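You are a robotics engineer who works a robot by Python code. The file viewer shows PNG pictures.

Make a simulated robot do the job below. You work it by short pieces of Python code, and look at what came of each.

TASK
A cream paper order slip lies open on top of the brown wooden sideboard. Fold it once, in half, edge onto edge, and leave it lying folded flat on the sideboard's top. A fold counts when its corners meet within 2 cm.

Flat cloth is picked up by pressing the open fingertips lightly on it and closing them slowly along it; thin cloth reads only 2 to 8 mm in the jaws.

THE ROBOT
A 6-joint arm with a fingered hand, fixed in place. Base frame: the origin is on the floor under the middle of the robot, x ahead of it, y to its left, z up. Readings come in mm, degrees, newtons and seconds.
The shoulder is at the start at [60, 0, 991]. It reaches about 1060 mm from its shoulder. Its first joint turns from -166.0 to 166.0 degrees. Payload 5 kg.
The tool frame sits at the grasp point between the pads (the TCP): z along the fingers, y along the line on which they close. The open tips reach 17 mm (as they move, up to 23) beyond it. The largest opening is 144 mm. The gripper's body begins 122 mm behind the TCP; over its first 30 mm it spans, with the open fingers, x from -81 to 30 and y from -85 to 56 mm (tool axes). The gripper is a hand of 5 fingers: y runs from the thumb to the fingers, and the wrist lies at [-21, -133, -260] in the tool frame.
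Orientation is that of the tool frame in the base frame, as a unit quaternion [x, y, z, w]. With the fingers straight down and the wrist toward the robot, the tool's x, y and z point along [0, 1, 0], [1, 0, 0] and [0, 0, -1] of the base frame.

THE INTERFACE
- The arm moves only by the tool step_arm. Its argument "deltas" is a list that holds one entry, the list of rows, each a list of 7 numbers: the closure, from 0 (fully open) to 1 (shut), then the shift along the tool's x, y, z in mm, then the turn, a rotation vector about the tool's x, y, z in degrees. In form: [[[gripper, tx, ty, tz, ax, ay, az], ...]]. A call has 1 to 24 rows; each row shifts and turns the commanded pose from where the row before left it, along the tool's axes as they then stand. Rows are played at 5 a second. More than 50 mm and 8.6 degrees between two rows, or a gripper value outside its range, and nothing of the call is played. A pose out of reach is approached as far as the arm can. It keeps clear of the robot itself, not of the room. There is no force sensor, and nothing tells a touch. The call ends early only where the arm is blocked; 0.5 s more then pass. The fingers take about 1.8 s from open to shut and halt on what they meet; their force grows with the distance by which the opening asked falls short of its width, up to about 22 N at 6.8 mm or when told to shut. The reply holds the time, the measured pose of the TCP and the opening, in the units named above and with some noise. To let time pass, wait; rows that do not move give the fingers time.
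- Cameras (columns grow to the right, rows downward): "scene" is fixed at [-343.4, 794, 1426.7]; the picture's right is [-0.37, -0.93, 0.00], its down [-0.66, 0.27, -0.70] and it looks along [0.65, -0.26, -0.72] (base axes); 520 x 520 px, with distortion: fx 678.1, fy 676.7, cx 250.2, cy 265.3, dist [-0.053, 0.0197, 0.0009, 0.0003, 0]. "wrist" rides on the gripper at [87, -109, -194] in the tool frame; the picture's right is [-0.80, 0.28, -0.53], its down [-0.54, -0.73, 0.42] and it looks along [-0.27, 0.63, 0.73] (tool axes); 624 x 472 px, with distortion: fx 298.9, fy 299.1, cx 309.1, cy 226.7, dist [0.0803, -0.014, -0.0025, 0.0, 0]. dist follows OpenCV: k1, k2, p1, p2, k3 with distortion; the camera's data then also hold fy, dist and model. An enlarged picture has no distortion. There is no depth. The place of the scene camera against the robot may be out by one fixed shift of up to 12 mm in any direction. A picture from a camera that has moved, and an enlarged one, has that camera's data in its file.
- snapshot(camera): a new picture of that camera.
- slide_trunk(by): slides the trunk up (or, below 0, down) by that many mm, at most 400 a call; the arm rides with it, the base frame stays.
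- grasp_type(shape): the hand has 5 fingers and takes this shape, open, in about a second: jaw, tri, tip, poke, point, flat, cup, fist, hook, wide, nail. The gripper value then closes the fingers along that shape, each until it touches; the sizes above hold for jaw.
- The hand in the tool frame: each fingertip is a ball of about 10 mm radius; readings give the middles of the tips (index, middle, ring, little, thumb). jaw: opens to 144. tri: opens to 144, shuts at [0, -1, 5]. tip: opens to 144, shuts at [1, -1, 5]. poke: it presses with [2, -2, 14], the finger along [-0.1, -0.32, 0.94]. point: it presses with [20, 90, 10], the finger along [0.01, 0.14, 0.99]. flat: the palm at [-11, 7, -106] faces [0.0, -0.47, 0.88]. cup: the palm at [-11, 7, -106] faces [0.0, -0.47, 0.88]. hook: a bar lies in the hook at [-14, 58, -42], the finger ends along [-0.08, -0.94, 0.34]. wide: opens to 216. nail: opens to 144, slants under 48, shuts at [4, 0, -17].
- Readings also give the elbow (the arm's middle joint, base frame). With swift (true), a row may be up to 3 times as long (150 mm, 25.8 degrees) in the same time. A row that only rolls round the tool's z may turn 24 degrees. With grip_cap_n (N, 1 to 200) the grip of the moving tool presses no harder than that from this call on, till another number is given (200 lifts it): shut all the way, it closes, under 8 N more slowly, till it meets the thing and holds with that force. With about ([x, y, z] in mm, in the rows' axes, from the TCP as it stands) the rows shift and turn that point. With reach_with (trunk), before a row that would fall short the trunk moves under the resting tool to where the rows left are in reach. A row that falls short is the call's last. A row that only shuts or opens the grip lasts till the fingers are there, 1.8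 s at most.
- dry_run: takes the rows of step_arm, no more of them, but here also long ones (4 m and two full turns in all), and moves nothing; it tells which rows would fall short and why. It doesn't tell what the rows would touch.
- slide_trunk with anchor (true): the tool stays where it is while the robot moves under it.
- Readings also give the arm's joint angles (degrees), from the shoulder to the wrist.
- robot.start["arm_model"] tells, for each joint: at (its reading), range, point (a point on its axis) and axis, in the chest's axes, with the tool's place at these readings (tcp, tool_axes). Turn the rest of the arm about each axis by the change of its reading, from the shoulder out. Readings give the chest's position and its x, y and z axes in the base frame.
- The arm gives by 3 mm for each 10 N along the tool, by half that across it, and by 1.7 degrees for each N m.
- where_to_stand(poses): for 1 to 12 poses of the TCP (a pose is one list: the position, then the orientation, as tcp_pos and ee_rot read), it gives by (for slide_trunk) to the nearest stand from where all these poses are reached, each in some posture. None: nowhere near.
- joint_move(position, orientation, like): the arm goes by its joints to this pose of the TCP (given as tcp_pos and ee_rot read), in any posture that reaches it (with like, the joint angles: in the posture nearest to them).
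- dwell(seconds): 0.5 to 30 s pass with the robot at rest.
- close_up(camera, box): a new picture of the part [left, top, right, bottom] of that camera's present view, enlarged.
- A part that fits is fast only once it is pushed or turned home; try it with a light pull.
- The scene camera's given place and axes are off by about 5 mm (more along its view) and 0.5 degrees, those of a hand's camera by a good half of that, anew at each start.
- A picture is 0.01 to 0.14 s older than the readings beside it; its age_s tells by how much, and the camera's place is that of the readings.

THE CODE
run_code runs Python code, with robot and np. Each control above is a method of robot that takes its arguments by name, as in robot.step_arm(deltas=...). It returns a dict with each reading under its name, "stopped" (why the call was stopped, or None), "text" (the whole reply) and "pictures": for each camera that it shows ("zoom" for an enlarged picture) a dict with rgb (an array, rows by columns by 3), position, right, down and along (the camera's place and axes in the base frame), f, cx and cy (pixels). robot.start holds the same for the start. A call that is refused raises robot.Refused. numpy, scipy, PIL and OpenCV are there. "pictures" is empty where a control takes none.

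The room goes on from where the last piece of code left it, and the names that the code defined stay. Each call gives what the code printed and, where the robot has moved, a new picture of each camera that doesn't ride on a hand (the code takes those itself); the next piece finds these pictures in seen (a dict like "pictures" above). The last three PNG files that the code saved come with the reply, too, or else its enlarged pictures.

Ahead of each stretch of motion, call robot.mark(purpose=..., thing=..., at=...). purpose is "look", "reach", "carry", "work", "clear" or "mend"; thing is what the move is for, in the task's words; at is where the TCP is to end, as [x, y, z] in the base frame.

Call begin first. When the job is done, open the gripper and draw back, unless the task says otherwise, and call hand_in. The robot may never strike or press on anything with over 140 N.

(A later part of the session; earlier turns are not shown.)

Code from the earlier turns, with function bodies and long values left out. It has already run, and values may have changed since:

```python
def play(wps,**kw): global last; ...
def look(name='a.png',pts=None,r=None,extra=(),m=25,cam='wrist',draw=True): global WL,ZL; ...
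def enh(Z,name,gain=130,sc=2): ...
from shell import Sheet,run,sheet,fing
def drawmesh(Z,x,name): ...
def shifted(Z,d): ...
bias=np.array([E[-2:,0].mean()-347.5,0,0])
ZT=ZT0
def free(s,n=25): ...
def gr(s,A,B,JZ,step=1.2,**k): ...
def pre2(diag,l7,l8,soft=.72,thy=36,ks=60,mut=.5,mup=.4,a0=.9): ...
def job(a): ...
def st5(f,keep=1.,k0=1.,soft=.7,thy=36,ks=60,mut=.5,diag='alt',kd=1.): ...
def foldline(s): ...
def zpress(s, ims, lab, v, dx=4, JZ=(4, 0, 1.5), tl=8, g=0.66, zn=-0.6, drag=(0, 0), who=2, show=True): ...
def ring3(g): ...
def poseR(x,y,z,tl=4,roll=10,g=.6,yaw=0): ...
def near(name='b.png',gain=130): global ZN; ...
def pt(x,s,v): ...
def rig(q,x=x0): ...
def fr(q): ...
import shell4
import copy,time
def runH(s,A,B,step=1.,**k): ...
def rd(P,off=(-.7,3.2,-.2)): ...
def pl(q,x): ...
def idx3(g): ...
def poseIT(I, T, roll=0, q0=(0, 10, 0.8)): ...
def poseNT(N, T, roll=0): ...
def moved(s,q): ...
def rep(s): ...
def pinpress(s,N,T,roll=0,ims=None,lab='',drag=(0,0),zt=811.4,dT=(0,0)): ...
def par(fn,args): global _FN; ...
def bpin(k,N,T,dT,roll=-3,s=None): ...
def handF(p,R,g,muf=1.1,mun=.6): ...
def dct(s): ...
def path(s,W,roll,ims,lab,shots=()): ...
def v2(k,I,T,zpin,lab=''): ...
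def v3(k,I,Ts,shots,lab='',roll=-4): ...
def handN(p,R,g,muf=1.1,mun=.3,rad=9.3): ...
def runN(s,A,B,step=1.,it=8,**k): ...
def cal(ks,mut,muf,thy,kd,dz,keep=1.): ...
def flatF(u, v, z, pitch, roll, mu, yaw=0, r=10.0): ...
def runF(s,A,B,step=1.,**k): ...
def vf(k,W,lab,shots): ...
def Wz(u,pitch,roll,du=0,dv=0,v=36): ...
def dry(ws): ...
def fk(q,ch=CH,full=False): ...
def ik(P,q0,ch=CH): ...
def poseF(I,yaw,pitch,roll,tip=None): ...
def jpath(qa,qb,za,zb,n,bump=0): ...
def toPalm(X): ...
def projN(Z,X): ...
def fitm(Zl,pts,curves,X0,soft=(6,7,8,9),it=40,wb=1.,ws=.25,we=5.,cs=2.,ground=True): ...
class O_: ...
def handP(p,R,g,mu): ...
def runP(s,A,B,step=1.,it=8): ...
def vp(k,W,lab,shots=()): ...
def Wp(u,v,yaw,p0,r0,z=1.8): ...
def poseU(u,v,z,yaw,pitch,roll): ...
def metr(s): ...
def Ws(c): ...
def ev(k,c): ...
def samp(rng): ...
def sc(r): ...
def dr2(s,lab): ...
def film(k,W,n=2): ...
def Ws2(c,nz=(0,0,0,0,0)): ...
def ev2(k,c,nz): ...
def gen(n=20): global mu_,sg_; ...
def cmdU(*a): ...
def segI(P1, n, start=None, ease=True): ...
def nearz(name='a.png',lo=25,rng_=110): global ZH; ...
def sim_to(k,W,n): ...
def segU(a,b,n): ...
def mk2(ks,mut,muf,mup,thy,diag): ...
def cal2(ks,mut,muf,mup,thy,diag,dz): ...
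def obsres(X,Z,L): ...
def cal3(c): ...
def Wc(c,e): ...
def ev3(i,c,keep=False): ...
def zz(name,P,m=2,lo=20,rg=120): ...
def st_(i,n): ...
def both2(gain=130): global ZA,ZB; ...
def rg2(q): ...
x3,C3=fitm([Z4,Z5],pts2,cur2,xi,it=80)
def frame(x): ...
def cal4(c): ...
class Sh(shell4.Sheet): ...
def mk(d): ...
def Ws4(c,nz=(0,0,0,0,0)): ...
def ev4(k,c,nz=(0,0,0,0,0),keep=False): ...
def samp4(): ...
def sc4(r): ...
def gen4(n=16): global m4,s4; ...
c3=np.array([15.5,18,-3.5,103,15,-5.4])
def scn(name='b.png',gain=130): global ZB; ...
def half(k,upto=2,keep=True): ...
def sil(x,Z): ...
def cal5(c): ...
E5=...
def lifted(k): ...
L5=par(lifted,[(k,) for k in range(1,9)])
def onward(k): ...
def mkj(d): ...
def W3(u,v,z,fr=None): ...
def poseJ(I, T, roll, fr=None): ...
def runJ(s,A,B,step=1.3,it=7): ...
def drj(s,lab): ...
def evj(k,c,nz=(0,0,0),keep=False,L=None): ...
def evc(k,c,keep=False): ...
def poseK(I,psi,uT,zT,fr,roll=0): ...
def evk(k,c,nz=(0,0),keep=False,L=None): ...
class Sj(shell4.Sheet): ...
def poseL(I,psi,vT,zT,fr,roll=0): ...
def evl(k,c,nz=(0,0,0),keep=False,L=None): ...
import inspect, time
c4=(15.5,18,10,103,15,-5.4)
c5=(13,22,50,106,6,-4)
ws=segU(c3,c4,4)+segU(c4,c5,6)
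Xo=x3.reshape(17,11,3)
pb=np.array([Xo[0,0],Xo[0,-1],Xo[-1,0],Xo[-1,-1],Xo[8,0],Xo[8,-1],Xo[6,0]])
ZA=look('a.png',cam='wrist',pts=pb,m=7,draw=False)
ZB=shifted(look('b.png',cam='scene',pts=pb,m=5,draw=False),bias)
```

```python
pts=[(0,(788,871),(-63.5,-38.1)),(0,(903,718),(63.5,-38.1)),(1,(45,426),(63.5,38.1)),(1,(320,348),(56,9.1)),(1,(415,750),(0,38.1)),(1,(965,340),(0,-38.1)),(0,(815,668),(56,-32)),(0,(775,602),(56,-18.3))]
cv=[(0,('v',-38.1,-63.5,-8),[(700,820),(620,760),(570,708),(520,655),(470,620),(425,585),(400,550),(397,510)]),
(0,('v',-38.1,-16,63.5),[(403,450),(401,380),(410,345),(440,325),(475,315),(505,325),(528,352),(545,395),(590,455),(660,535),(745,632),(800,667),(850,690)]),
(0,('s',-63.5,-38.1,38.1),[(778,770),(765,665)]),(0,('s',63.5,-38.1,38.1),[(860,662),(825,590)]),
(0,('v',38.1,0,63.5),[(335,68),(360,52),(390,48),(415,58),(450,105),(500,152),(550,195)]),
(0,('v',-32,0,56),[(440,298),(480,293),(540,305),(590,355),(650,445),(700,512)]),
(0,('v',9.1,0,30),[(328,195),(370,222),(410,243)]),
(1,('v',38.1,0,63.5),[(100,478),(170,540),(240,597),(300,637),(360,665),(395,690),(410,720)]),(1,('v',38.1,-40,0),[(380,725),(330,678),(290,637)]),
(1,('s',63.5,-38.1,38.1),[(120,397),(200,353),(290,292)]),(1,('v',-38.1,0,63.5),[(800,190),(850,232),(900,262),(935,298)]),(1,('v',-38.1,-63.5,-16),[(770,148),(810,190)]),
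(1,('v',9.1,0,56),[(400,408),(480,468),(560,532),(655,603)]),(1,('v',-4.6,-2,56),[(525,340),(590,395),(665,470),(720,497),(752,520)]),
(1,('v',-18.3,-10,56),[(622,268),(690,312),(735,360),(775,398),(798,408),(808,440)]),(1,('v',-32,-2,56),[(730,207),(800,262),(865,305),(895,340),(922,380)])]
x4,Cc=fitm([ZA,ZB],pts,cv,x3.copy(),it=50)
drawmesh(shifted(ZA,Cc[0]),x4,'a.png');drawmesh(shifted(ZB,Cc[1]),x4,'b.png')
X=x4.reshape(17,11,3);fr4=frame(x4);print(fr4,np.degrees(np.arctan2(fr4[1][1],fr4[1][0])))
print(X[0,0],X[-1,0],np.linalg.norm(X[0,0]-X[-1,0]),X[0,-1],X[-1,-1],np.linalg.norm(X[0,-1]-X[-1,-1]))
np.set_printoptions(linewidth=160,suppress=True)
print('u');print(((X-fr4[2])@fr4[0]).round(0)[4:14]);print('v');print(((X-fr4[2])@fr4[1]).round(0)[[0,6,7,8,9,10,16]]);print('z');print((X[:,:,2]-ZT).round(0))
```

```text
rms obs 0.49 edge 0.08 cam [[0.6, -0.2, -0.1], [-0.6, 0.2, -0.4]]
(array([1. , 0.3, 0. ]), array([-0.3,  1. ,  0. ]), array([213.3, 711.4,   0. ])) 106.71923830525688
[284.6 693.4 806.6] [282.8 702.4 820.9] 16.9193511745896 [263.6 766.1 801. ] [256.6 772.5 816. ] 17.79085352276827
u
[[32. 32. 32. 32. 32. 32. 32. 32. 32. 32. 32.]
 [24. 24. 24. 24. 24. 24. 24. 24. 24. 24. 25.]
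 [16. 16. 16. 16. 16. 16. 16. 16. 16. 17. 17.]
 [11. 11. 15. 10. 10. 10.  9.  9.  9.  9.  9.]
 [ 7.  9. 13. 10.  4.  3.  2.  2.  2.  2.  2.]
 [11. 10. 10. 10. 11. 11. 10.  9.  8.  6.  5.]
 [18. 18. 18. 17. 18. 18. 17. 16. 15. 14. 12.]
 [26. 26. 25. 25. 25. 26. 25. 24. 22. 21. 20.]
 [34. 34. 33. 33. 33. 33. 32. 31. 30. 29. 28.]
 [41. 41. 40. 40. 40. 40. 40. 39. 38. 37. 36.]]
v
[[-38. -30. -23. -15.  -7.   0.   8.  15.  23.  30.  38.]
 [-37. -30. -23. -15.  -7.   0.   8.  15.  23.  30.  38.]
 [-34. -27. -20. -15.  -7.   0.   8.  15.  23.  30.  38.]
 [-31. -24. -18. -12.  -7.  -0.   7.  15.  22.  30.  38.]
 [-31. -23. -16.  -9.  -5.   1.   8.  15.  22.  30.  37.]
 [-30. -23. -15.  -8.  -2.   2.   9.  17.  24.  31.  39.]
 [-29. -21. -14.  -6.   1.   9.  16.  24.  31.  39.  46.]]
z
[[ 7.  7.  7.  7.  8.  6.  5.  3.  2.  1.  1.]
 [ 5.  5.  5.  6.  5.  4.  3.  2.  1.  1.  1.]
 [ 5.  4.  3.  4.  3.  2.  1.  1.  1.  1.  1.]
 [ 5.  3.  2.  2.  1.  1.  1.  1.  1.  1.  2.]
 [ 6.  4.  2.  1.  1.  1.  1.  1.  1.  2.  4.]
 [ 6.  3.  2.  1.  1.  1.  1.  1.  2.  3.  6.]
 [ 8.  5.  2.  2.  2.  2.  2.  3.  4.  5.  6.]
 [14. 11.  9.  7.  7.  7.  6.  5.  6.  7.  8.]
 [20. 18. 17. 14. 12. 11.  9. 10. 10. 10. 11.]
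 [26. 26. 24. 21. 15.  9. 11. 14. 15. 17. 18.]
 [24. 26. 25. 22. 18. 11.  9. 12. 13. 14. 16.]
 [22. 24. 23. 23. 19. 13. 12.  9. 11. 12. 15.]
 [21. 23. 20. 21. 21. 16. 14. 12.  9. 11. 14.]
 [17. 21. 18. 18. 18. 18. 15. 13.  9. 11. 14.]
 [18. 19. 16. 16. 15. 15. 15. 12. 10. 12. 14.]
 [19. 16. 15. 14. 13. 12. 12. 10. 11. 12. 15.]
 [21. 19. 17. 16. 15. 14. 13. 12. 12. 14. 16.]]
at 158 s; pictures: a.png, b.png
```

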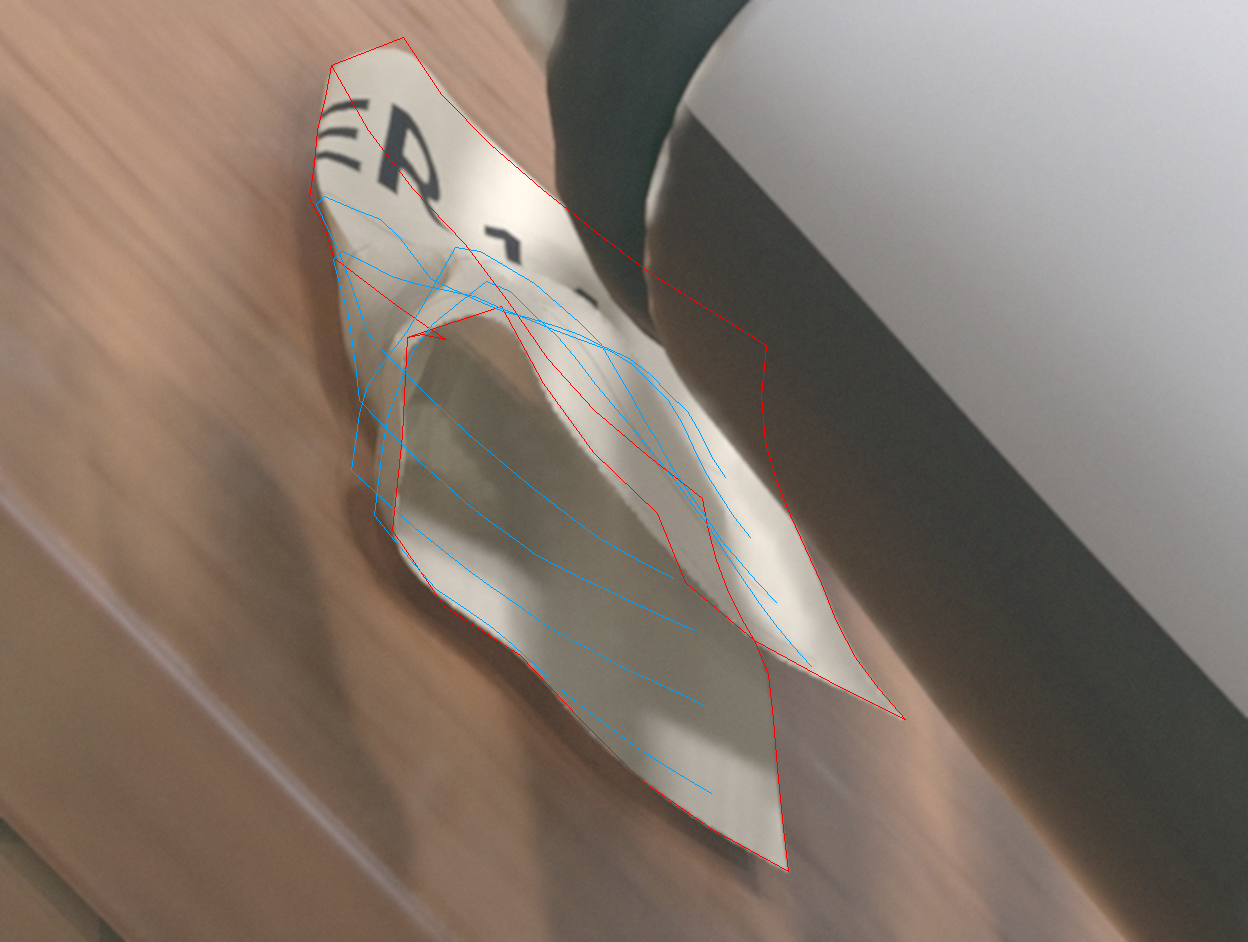

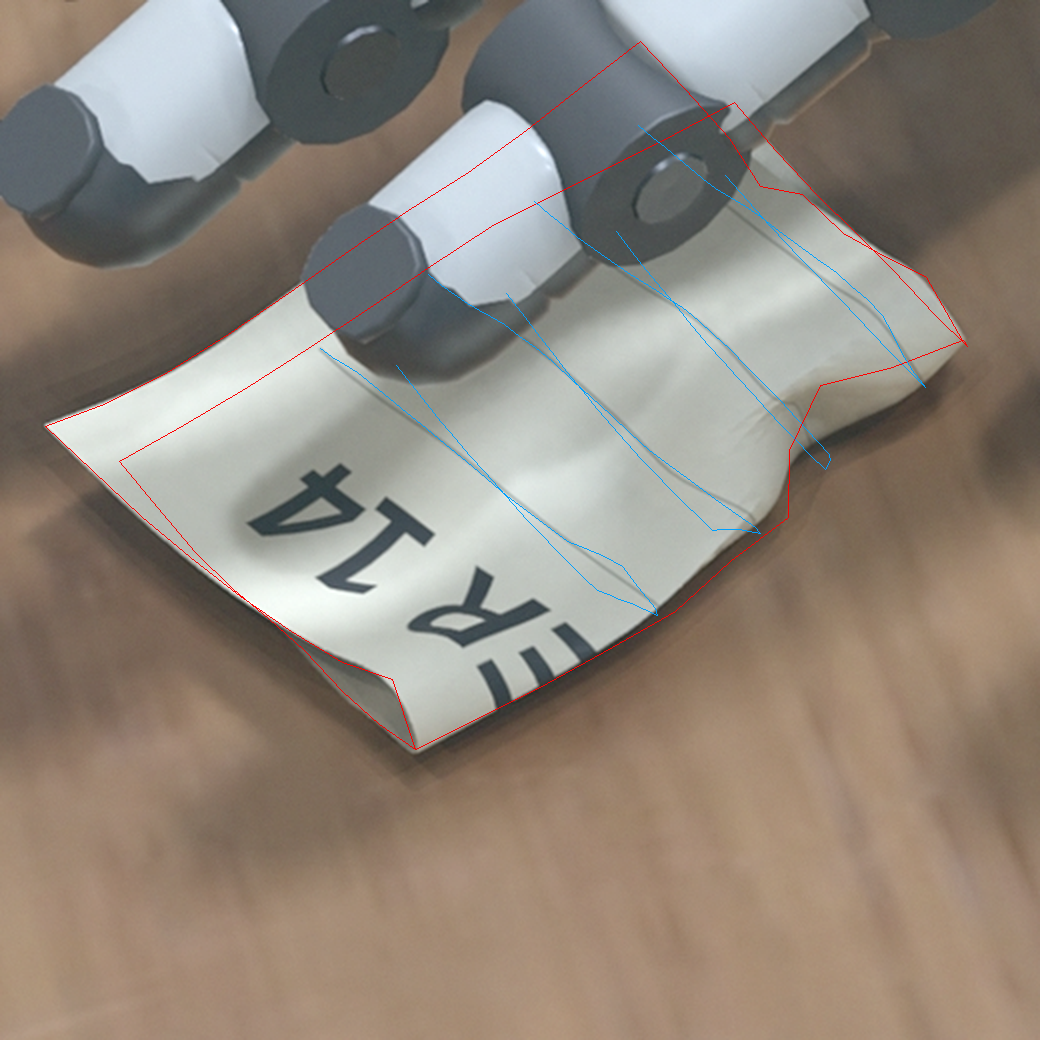

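```python
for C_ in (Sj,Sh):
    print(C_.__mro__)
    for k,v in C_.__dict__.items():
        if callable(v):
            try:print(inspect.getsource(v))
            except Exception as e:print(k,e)
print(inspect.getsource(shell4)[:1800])
import os;print(os.cpu_count(),len(os.sched_getaffinity(0)))
print(len(L5),[ (metr(mkj(d)),d['ks'],d['mut'],d['muf'],d['soft'],np.degrees(d['thy0'].max()).round()) for d in L5])
print([e[1] for e in E5])
import shutil;print(shutil.which('gcc'),shutil.which('cc'),shutil.which('clang'))
try:
    import numba;print('numba')
except Exception as e:print(e)
```

```text
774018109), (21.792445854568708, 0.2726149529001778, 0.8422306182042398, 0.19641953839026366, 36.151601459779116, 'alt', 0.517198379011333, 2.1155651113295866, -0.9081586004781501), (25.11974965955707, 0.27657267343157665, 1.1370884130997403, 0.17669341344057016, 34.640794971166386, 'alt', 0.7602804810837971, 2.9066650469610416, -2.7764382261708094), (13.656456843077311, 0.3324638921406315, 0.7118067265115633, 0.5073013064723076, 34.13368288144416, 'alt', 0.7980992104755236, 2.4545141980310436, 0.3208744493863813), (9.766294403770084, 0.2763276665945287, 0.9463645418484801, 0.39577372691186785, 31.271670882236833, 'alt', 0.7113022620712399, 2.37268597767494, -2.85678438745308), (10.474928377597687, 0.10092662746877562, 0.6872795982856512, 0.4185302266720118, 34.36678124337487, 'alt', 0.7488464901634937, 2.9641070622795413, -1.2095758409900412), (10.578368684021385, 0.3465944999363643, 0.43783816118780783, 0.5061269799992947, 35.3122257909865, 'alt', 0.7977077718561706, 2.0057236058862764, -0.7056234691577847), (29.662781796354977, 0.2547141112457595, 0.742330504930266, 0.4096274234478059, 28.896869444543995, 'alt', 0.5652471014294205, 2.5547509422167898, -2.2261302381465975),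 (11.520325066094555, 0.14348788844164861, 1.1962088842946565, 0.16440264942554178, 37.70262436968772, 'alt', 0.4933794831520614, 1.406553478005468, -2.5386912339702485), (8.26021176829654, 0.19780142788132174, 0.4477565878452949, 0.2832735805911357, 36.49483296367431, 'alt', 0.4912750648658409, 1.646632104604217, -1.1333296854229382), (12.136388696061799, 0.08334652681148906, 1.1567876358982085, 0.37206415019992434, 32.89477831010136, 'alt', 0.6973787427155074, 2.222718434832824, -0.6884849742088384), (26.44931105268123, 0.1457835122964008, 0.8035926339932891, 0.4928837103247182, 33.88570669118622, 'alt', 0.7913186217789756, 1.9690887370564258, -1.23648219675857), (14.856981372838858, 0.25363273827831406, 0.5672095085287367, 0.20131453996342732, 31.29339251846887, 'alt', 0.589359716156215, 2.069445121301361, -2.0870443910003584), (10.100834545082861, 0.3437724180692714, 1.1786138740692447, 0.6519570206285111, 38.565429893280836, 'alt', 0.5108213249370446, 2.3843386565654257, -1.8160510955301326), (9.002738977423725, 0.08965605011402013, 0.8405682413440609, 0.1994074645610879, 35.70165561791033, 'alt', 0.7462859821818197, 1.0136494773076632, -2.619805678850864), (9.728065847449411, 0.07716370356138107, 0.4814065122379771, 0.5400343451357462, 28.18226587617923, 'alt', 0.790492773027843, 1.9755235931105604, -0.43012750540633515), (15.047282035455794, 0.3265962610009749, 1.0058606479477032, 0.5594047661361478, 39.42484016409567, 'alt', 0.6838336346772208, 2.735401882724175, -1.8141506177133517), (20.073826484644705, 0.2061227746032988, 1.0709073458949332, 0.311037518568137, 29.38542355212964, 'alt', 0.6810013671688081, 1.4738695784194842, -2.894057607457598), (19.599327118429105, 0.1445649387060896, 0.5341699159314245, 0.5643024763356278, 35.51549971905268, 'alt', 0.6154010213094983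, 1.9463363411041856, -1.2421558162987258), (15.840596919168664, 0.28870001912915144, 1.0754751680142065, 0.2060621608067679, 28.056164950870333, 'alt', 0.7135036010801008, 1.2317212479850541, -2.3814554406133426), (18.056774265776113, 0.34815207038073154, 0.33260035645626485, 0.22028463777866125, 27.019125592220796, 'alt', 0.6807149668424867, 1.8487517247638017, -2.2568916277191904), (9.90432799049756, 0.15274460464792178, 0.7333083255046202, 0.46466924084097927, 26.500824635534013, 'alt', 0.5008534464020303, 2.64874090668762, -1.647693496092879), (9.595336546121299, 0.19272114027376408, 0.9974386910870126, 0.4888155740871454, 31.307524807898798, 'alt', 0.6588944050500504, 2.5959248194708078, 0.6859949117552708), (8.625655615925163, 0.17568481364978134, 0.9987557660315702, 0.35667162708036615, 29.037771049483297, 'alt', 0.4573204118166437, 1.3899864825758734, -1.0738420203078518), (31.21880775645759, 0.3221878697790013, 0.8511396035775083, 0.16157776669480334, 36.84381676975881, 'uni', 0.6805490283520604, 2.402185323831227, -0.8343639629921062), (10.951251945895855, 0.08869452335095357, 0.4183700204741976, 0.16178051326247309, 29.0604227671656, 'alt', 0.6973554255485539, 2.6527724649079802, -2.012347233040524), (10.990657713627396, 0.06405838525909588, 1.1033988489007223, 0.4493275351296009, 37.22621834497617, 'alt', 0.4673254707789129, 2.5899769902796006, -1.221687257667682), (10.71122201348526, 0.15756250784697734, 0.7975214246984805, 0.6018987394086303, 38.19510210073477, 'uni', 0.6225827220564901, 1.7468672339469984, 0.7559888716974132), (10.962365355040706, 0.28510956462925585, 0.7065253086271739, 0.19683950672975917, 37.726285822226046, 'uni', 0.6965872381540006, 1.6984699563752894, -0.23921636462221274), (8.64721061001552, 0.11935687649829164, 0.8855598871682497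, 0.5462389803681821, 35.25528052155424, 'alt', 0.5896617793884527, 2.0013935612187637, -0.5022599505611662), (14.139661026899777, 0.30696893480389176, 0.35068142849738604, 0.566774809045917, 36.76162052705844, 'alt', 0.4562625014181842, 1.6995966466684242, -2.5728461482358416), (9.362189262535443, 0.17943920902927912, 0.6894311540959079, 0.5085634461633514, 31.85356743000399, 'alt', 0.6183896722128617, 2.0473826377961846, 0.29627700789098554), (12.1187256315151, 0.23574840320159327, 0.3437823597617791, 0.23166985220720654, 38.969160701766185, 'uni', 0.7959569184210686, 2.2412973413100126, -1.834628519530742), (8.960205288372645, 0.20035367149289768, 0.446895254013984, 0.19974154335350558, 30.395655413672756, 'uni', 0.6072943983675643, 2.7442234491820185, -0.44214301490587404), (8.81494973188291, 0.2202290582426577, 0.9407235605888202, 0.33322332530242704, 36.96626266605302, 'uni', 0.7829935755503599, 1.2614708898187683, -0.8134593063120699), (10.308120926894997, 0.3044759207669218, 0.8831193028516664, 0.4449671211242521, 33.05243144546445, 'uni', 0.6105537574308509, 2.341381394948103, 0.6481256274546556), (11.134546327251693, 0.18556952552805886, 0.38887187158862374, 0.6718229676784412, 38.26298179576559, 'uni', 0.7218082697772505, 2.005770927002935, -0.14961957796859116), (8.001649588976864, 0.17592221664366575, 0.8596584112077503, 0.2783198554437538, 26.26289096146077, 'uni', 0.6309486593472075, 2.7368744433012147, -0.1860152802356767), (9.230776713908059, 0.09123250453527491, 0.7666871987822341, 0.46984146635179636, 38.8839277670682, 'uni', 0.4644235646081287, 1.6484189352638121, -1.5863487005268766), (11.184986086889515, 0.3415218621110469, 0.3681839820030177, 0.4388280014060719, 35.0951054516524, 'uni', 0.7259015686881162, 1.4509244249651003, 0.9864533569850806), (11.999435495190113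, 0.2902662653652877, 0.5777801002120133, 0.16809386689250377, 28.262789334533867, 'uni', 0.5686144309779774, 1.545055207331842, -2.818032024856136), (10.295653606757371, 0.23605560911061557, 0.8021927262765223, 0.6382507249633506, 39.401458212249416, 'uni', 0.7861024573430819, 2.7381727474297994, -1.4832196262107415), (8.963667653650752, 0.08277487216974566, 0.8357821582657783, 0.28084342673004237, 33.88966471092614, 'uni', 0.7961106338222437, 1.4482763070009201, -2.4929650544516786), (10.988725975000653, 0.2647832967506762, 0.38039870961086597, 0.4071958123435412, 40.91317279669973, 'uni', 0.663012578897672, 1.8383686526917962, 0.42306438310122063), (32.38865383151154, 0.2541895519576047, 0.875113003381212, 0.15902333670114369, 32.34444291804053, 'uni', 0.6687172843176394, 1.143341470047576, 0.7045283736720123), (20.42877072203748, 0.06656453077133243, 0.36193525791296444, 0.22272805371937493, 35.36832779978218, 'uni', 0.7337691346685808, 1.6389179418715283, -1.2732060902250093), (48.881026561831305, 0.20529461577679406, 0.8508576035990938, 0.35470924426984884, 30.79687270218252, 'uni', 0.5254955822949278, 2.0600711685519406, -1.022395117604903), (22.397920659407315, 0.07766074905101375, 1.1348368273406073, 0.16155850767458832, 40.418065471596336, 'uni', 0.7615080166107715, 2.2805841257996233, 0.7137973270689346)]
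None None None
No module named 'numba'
at 158 s; pictures: none, as the robot has not moved
```

```python
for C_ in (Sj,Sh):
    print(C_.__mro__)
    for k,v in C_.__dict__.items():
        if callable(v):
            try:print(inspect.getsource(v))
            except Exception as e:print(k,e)
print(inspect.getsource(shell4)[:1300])
print(os.cpu_count(),len(os.sched_getaffinity(0)))
for d in L5:print(metr(mkj(d)),np.round([d['ks'],d['mut'],d['muf'],d['soft'],np.degrees(d['thy0'].max())],2).tolist(),d['g'],d['mup'],d['t'])
```

```text
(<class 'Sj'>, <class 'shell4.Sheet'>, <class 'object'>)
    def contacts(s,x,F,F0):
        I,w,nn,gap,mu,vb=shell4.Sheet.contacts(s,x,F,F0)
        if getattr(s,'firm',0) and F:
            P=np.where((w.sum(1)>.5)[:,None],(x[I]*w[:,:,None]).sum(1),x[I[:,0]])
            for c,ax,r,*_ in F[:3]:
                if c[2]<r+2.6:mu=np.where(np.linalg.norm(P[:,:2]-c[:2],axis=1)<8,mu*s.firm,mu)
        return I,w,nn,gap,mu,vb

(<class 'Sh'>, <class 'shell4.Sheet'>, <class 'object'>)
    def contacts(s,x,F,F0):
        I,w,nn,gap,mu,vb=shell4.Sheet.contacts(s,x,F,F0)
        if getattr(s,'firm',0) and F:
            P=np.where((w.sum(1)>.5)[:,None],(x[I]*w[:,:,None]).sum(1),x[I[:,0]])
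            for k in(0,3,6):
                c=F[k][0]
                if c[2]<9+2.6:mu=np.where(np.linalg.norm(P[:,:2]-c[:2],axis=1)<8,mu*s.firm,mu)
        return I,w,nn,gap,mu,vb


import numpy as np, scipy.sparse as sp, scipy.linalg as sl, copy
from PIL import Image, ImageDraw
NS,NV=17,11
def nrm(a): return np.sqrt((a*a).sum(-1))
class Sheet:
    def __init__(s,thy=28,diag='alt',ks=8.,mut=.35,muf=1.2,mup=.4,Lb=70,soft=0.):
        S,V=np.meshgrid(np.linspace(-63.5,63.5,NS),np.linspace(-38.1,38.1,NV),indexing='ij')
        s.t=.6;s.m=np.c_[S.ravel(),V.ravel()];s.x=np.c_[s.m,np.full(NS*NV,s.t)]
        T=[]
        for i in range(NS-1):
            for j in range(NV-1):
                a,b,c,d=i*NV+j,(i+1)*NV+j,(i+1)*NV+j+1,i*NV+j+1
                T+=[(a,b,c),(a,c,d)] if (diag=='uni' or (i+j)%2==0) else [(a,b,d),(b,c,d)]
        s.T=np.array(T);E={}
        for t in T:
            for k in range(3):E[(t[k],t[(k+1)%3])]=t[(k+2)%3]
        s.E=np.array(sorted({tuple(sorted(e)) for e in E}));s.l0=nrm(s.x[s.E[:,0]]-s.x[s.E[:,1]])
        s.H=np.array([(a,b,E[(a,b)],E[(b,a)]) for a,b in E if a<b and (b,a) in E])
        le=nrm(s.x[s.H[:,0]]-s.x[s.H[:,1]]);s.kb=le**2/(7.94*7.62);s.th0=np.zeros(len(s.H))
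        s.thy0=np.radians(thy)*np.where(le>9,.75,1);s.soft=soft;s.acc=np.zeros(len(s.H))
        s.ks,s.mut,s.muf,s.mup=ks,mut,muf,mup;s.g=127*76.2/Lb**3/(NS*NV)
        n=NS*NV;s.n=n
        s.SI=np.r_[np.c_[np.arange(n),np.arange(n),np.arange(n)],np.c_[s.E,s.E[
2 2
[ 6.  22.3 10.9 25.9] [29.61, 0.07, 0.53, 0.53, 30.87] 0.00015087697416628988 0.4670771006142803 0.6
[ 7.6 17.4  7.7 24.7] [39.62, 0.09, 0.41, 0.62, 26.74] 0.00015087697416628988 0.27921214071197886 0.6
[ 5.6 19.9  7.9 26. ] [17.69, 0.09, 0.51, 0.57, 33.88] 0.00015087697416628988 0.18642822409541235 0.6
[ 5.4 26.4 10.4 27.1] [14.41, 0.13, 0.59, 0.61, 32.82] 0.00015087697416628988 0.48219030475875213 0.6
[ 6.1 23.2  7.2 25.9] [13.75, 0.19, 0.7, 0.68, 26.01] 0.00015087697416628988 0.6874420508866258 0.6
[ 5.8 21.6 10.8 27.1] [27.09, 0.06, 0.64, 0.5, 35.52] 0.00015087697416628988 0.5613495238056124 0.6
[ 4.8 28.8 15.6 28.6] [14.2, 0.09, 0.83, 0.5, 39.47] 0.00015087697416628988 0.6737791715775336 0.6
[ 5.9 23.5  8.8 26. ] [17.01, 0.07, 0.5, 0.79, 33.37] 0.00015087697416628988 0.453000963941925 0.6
at 158 s; pictures: none, as the robot has not moved
```

```python
import textwrap
src=textwrap.dedent(inspect.getsource(shell4.Sheet.step)).replace("wf=np.minimum(mu*N/np.maximum(nrm(dt),.02),s.kc)","big=mu>2;wf=np.minimum(mu*N/np.maximum(nrm(dt),np.where(big,.005,.02)),np.where(big,40.,s.kc))")
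ns=dict(shell4.__dict__);exec(src,ns)
class Sk(Sj):
    step=ns['step']
def mkk(d):
    s=Sk.__new__(Sk);s.__dict__.update(copy.deepcopy(d));s.floor=None;return s
def evm(k,c,nz=(0,0,0),keep=False,L=None):
    s=mkk((L or L5)[k]);s.F=None;s.v=0*s.x;s.firm=0;ims=[];fr=frame(s.x+[0,0,ZT])
    ui,vi,psi,v0,z0,z1,z2,z3=c;I=np.array([ui+nz[0],vi+nz[1],1.3])
    T=[(v0,z0+6),(v0,z0),(-10,z1),(-22,z2),(-36,z3)]
    P=[poseL(I+[0,0,20],psi,v0,z0+26,fr)]+[poseL(I,psi,a+nz[1],max(b+nz[2],1.9),fr) for a,b in T]
    for i in range(1,len(P)):
        runJ(s,P[i-1],P[i],2. if i==1 else 1.2);s.firm=12
        if keep:ims.append(drj(s,'%d %d %s'%(k,i,metr(s))))
    m1=metr(s);r1=rep(s);s.firm=0;B=P[-1]
    runJ(s,B,(B[0]+[0,0,8],B[1],B[2]),1.8);runJ(s,(B[0]+[0,0,8],B[1],B[2]),(B[0]+[0,0,32],B[1],B[2]),5);free(s,8)
    if keep:s.F=None;ims.append(drj(s,'free %s'%metr(s)))
    return k,c,m1,metr(s),r1,rep(s),(dct(s) if keep else None),ims
t0=time.time()
Rm=par(evm,[(k,c,(0,0,0),True) for c in[(7,26,-8,2,5,6,7,7),(7,26,0,2,3,3,3,3)] for k in range(6)])
print(time.time()-t0)
for r in Rm:print(r[0],r[1],r[2],r[3],r[5])
sheet([i for r in Rm[:4] for i in r[7]],'a.png',6);sheet([i for r in Rm[6:10] for i in r[7]],'b.png',6)
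```

```text
43.66544485092163
0 (7, 26, -8, 2, 5, 6, 7, 7) [0.7 4.6 5.3 9.8] [ 1.4  6.7  4.4 14.9] near [0. 2. 6.] far [-1.  1.  4.] | fold i 88888888888 | h [15. 12.  6.  5.  6.]
1 (7, 26, -8, 2, 5, 6, 7, 7) [0.5 6.  4.  8.7] [ 1.5 13.2  4.  14.3] near [ 0.  3. 13.] far [-0.  1.  4.] | fold i 88888888888 | h [14.  9.  3.  4.  5.]
2 (7, 26, -8, 2, 5, 6, 7, 7) [ 8.4 10.3 14.7 14.8] [ 5.8 32.3 30.4 38.4] near [-18.   0.  27.] far [-8. -1. 29.] | fold i 99998888888 | h [15. 16. 10.  6.  8.]
3 (7, 26, -8, 2, 5, 6, 7, 7) [0.9 5.8 6.4 8.6] [ 1.2  6.7  4.9 14.9] near [0. 2. 6.] far [-0.  1.  5.] | fold i 88888888888 | h [15. 12.  7.  5.  6.]
4 (7, 26, -8, 2, 5, 6, 7, 7) [ 8.1  8.6 10.8 13.2] [ 6.2 25.5 24.2 29.6] near [-10.   1.  23.] far [-5.  1. 24.] | fold i 99998888888 | h [12. 14.  8.  8.  6.]
5 (7, 26, -8, 2, 5, 6, 7, 7) [ 1.6  4.9  6.7 13.7] [ 2.6  6.6  5.8 20. ] near [-2.  2.  6.] far [-1.  1.  5.] | fold i 88888888888 | h [20. 15.  7.  5.  6.]
0 (7, 26, 0, 2, 3, 3, 3, 3) [ 0.2  9.4  2.8 10.4] [0.2 7.5 3.2 9. ] near [1. 2. 7.] far [-1.  2.  2.] | fold i 88888888888 | h [9. 8. 7. 6. 7.]
1 (7, 26, 0, 2, 3, 3, 3, 3) [0.3 8.6 3.5 9.8] [0.2 7.9 6.8 8.5] near [1. 2. 8.] far [-1.  2.  6.] | fold i 88888888888 | h [8. 7. 6. 5. 6.]
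2 (7, 26, 0, 2, 3, 3, 3, 3) [0.9 3.6 5.2 8.1] [1.5 5.4 5.2 8.8] near [1. 2. 5.] far [-0.  1.  5.] | fold i 88888888888 | h [8. 9. 7. 7. 9.]
3 (7, 26, 0, 2, 3, 3, 3, 3) [1.6 3.6 6.7 7.4] [ 1.9 11.2  8.9 13.9] near [-0.  2. 11.] far [-0.  1.  9.] | fold i 88888888888 | h [8. 8. 8. 6. 8.]
4 (7, 26, 0, 2, 3, 3, 3, 3) [ 2.6 11.8  5.1 18. ] [ 3.3 15.1  8.2 17.9] near [-1.  3. 15.] far [-0.  1.  8.] | fold i 88888888888 | h [9. 9. 9. 8. 9.]
5 (7, 26, 0, 2, 3, 3, 3, 3) [0.3 7.8 3.7 8.4] [ 0.8  7.1  4.4 13.3] near [2. 3. 6.] far [-1.  2.  3.] | fold i 88888888888 | h [13. 11.  6.  6.  6.]
at 158 s; pictures: a.png, b.png
```

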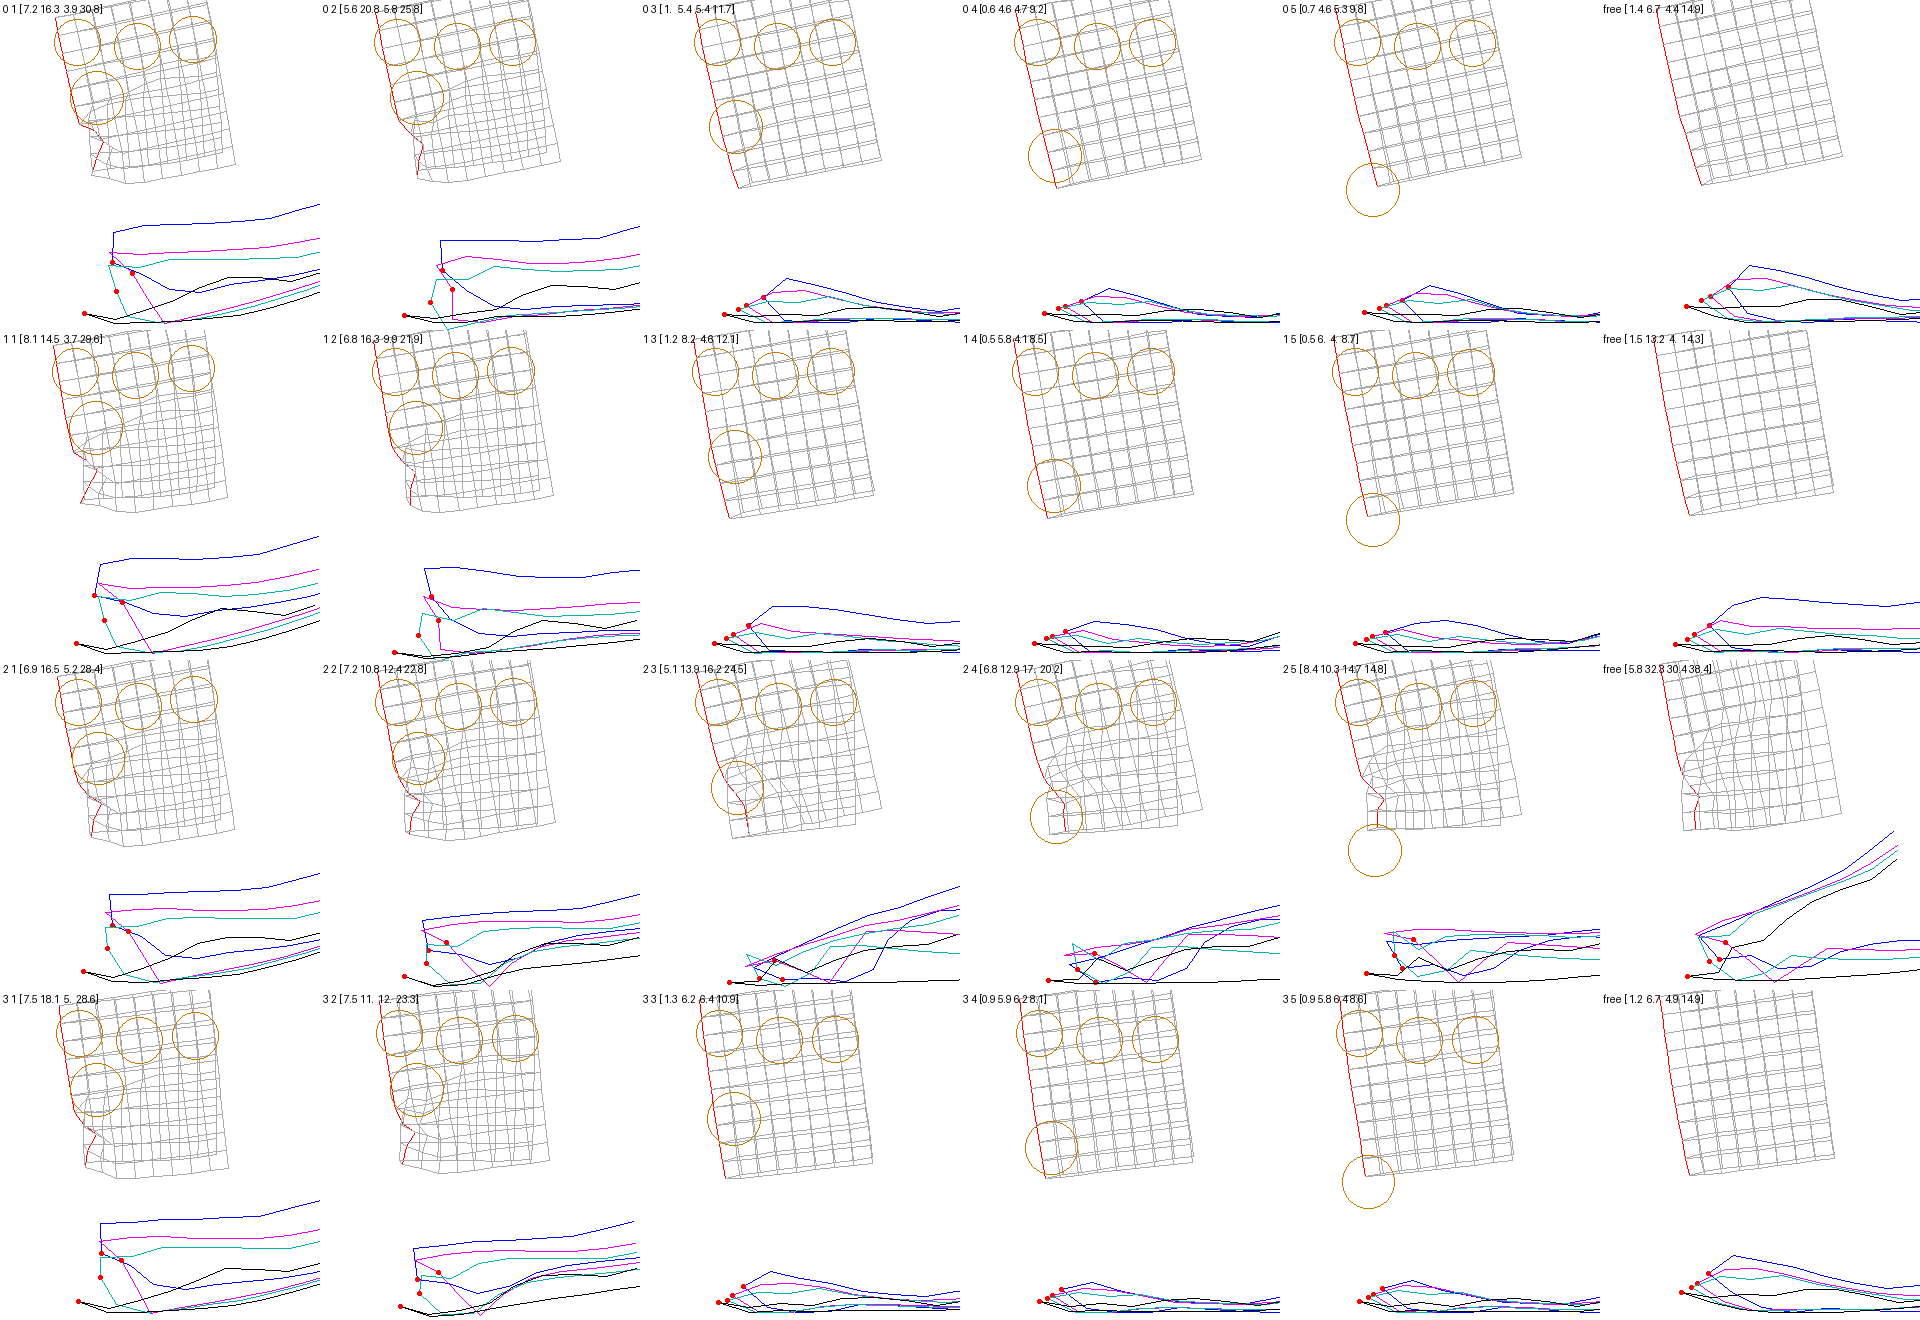

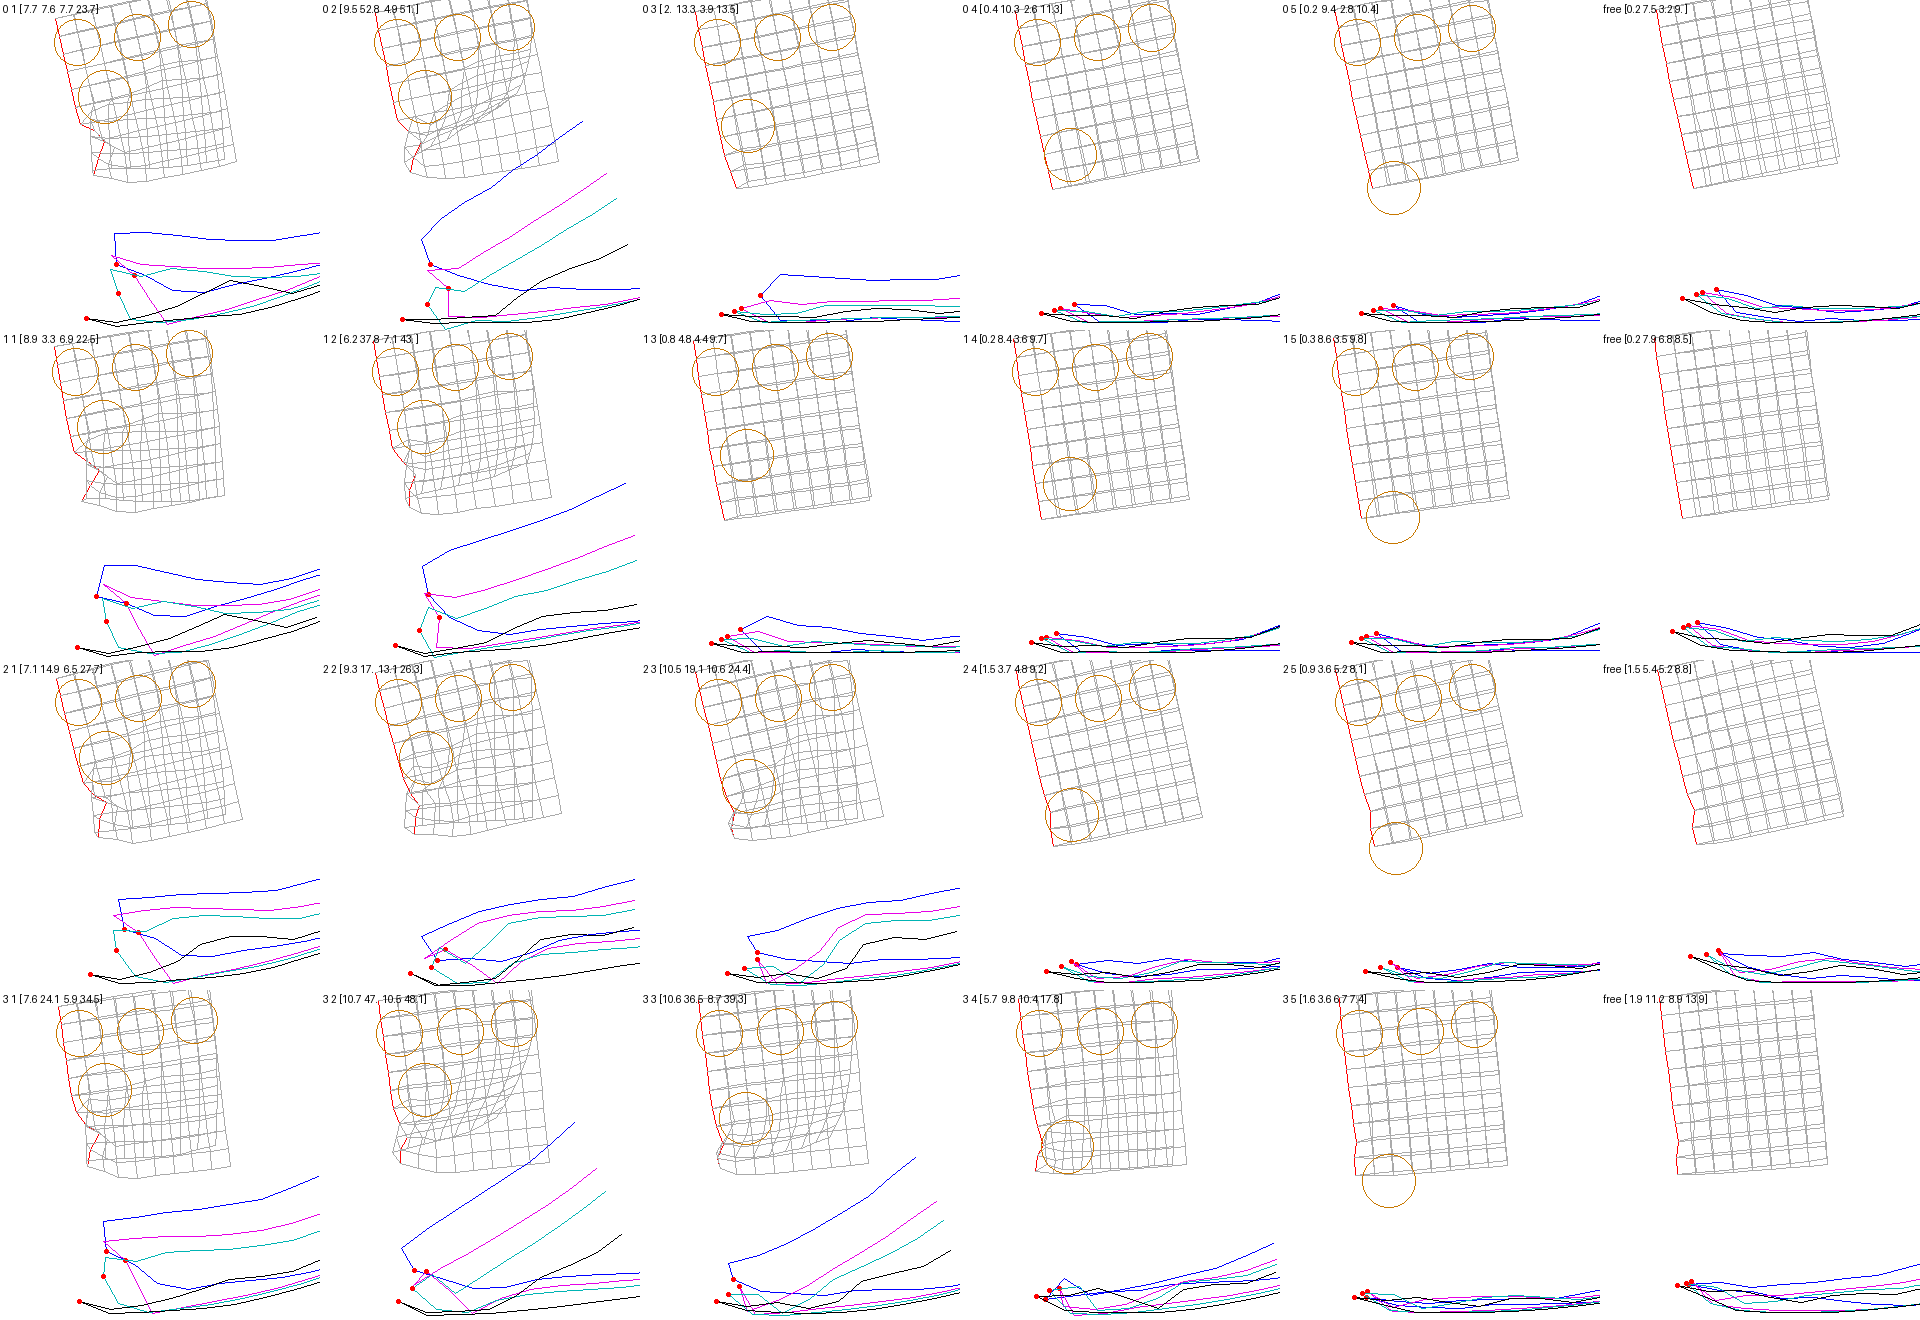

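```python
rng=np.random.default_rng(5)
class F_:pass
f4=F_();f4.x=x4
def mkN(i):
    r=np.random.default_rng(100+i)
    s=st5(f4,keep=r.uniform(.5,1),k0=r.uniform(.3,1),soft=r.uniform(.45,.8),thy=r.uniform(27,40),ks=np.exp(r.uniform(np.log(12),np.log(60))),mut=r.uniform(.07,.35),diag='alt' if i%3 else 'uni',kd=r.uniform(1,2.5))
    s.muf=r.uniform(.5,1.3);s.mup=r.uniform(.2,.6)
    return dct(s)
N6=par(mkN,[(i,) for i in range(8)])
for d in N6:print(metr(mkk(d)),np.round([d['ks'],d['mut'],d['muf'],d['soft']],2).tolist())
LL=L5+N6
t0=time.time()
cs=[(7,26,0,2,3,3,3,3),(7,26,-4,4,3,3,3,3),(7,26,0,2,6,5,4,3),(8,28,4,4,4,4,3,3)]
Rm=par(evm,[(k,c,tuple(rng.normal(0,[1.5,1.5,.8])),False,LL) for c in cs for k in range(16)])
print(time.time()-t0)
for c in cs:
    print(c);print(np.array([r[3] for r in Rm if r and r[1]==c]).T.round(0))
```

```text
[ 4.9 30.9 25.  32.3] [57.51, 0.24, 1.23, 0.55]
[ 6.2 23.  18.  26.3] [19.27, 0.33, 0.79, 0.72]
[ 3.7 42.2 41.  45.7] [36.13, 0.2, 0.95, 0.74]
[ 3.7 41.8 37.6 44.2] [47.71, 0.1, 1.03, 0.51]
[ 5.8 25.2 20.3 27.9] [21.95, 0.28, 0.83, 0.53]
[ 5.1 29.9 26.  33.1] [22.71, 0.13, 0.93, 0.48]
[ 5.4 28.2 20.8 29. ] [56.66, 0.11, 0.65, 0.49]
[ 5.3 29.2 24.3 32.1] [26.45, 0.09, 1.29, 0.63]
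237.384925365448
(7, 26, 0, 2, 3, 3, 3, 3)
[[ 0.  0.  2. 11. 11.  1.  2.  1.  3.  1.  1.  2.  1.  1.  1.  0.]
 [ 4. 17.  4. 15.  7.  6.  7. 13. 11.  7. 25.  6.  5.  5.  3. 14.]
 [ 4.  3.  9.  6. 16.  5.  6.  5. 14.  8. 24.  9.  9.  9. 11.  8.]
 [ 8. 18. 10. 19. 22. 13.  9. 15. 16. 10. 25. 11. 11. 13. 12. 17.]]
(7, 26, -4, 4, 3, 3, 3, 3)
[[ 0.  0.  9.  9. 24.  1. 10.  8.  1.  1.  0.  4.  1.  1.  1.  1.]
 [ 5.  7. 10. 16. 23.  5.  9. 12.  5.  4. 16. 16.  4.  7.  8.  4.]
 [ 5.  6.  9. 14. 10.  5. 18. 31. 10.  8. 16. 14. 10.  8. 14.  7.]
 [ 9.  8. 16. 20. 43. 12. 20. 33. 11. 10. 20. 23. 11. 12. 14. 10.]]
(7, 26, 0, 2, 6, 5, 4, 3)
[[ 0.  6. 13. 10. 11.  1.  1. 10.  5.  0.  1.  8.  1.  1. 10.  1.]
 [ 6.  6. 85. 26. 27.  6.  5. 32. 17. 13.  9. 10.  6.  6. 32.  5.]
 [ 4. 13. 39. 14. 16.  6.  7. 21. 10.  8. 18. 17. 10. 11. 22. 11.]
 [10. 21. 68. 28. 28. 14. 12. 34. 19. 16. 19. 18. 12. 12. 37. 12.]]
(8, 28, 4, 4, 4, 4, 3, 3)
[[ 1.  5. 10. 11. 11.  1.  1. 11.  8.  1.  1. 11.  1.  2. 10.  1.]
 [ 9.  6. 26. 12. 29.  6.  9. 14. 35.  6.  9. 18.  6.  6. 22.  5.]
 [ 4.  5. 13.  4. 15.  6.  9.  6. 26. 11. 20.  8. 10.  8. 17.  9.]
 [14. 19. 29. 17. 30. 13. 14. 17. 37. 12. 21. 23. 14. 16. 26. 11.]]
at 158 s; pictures: none, as the robot has not moved
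```

```python
t0=time.time()
hard=[2,3,4,6,7,8,11,14]
cs=[(7,26,0,2,2,2,2,2),(7,28,0,8,2,2,2,2),(7,26,4,2,2,2,2,2),(7,26,-4,2,2,2,2,2),(11,26,0,2,2,2,2,2),(11,26,-8,2,2,2,2,2),(4,26,0,2,2,2,2,2),(7,20,0,-2,2,2,2,2),(7,30,0,2,2,2,2,2),(5,28,8,6,2,2,2,2),(13,28,-14,6,2,2,2,2)]
Rn=par(evm,[(k,c,(rng.normal(0,1),rng.normal(0,1),0),False,LL) for c in cs for k in hard])
print(time.time()-t0)
for c in cs:
    a=np.array([r[3] for r in Rn if r and r[1]==c]);print(c,a[:,0].round(0),a[:,1:3].max(1).round(0),a[:,3].round(0))
```

```text
300.85725593566895
(7, 26, 0, 2, 2, 2, 2, 2) [2. 1. 1. 9. 1. 1. 3. 1.] [ 6.  8. 15. 12.  8.  9. 24.  9.] [10. 10. 17. 16.  9. 13. 28. 10.]
(7, 28, 0, 8, 2, 2, 2, 2) [10.  1.  1.  1. 10.  0.  2.  2.] [39.  8.  9.  9. 24. 10. 16. 10.] [37. 11. 10. 10. 32. 11. 21. 15.]
(7, 26, 4, 2, 2, 2, 2, 2) [ 1.  1. 12.  2. 11.  3. 16.  1.] [ 9.  9. 24.  8. 14. 13. 16.  7.] [10. 10. 25. 10. 17. 17. 37.  9.]
(7, 26, -4, 2, 2, 2, 2, 2) [10.  1.  0.  9.  1.  1.  1.  2.] [10.  6.  5. 29.  7.  9. 14. 13.] [16.  9.  9. 30.  8. 10. 15. 14.]
(11, 26, 0, 2, 2, 2, 2, 2) [10. 11. 12. 12. 11.  1.  2.  2.] [10. 11. 16. 22. 15. 13. 36. 12.] [16. 17. 18. 24. 17. 13. 36. 15.]
(11, 26, -8, 2, 2, 2, 2, 2) [ 9.  1.  1.  1. 10. 13.  1.  1.] [47. 10. 14. 12. 37. 36. 15.  8.] [45. 12. 15. 12. 36. 36. 16. 11.]
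(4, 26, 0, 2, 2, 2, 2, 2) [13.  9. 30.  1.  9.  1. 18.  2.] [ 9. 19. 47. 11. 24. 18. 46. 13.] [15. 25. 40. 12. 27. 22. 29. 14.]
(7, 20, 0, -2, 2, 2, 2, 2) [ 1. 11.  2.  1. 18.  1.  1. 11.] [ 9. 30. 15. 11. 23. 10.  9. 69.] [10. 32. 16. 11. 25. 14. 11. 62.]
(7, 30, 0, 2, 2, 2, 2, 2) [1. 1. 1. 2. 1. 0. 2. 2.] [ 8.  9. 12.  8. 14.  9.  9.  7.] [10. 11. 14. 10. 15. 13. 13. 12.]
(5, 28, 8, 6, 2, 2, 2, 2) [11. 11. 12.  2. 11.  8.  0.  1.] [15. 10. 16. 10. 14. 28.  7. 11.] [19. 16. 18. 12. 17. 26. 10. 12.]
(13, 28, -14, 6, 2, 2, 2, 2) [ 1. 22. 16.  8. 13. 12. 14.  8.] [13. 57. 53. 48. 10. 22. 21. 39.] [14. 63. 33. 44. 21. 21. 26. 39.]
at 158 s; pictures: none, as the robot has not moved
```

```python
t0=time.time()
cs=[(7,30,0,2,2,2,2,2),(7,31,-2,3,2,2,2,2),(7,31,0,0,2,2,2,2)]
Ro=par(evm,[(k,c,(rng.normal(0,1.2),rng.normal(0,1.2),abs(rng.normal(0,.4))),True,LL) for c in cs for k in hard+hard+[0,1,5,9,10,12,13,15]])
print(time.time()-t0)
for c in cs:
    a=np.array([r[3] for r in Ro if r and r[1]==c]);print(c,(a[:,0]<4).mean(),a[:,0].round(0),a[:,1:3].max(1).round(0),a[:,3].round(0))
bad=[r for r in Ro if r and r[3][0]>4]
sheet([i for r in bad[:4] for i in r[7]],'a.png',6);sheet([i for r in bad[4:8] for i in r[7]],'b.png',6)
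```

```text
252.3423376083374
(7, 30, 0, 2, 2, 2, 2, 2) 0.8333333333333334 [ 8. 11.  2.  1.  1.  0.  2. 10.  1.  1.  3.  2.  1.  1.  1.  2.  0.  9.  1.  1.  0.  1.  1.  1.] [18. 14. 14.  6. 11.  9. 17. 12. 12. 10. 13. 10. 14. 10. 12.  8. 12. 13.  6. 11. 20.  8. 10.  7.] [19. 18. 17.  9. 12. 14. 21. 16. 13. 12. 16. 12. 15. 14. 14. 10. 13. 19. 13. 11. 20. 11. 11. 12.]
(7, 31, -2, 3, 2, 2, 2, 2) 0.9166666666666666 [ 2.  1. 10.  9.  1.  0.  3.  2.  2.  1.  1.  2.  1.  1.  0.  1.  0.  0.  1.  1.  0.  1.  1.  1.] [ 5.  9. 16. 11.  7.  8. 38.  7.  5.  8. 18.  8.  6. 12. 11. 12. 11. 14. 20. 11. 24. 10.  8. 11.] [ 9. 10. 19. 15.  8. 12. 39. 10. 10. 11. 19. 10.  8. 14. 11. 12. 13. 14. 22. 12. 27. 11. 10. 14.]
(7, 31, 0, 0, 2, 2, 2, 2) 0.875 [ 1.  2. 12.  2.  1.  1.  4.  1.  1. 11. 11.  1.  0.  3.  3.  3.  0.  0.  0.  0.  0.  1.  1.  0.] [19.  7. 27.  7.  5.  8. 14.  7. 14. 25. 29.  8. 11. 12. 16.  7.  5.  5. 12.  9. 17.  8. 10.  6.] [20.  9. 29. 10.  8. 13. 19. 11. 16. 28. 31. 10. 13. 17. 19.  9.  9. 13. 13. 12. 21. 12. 11. 10.]
at 158 s; pictures: a.png, b.png
```

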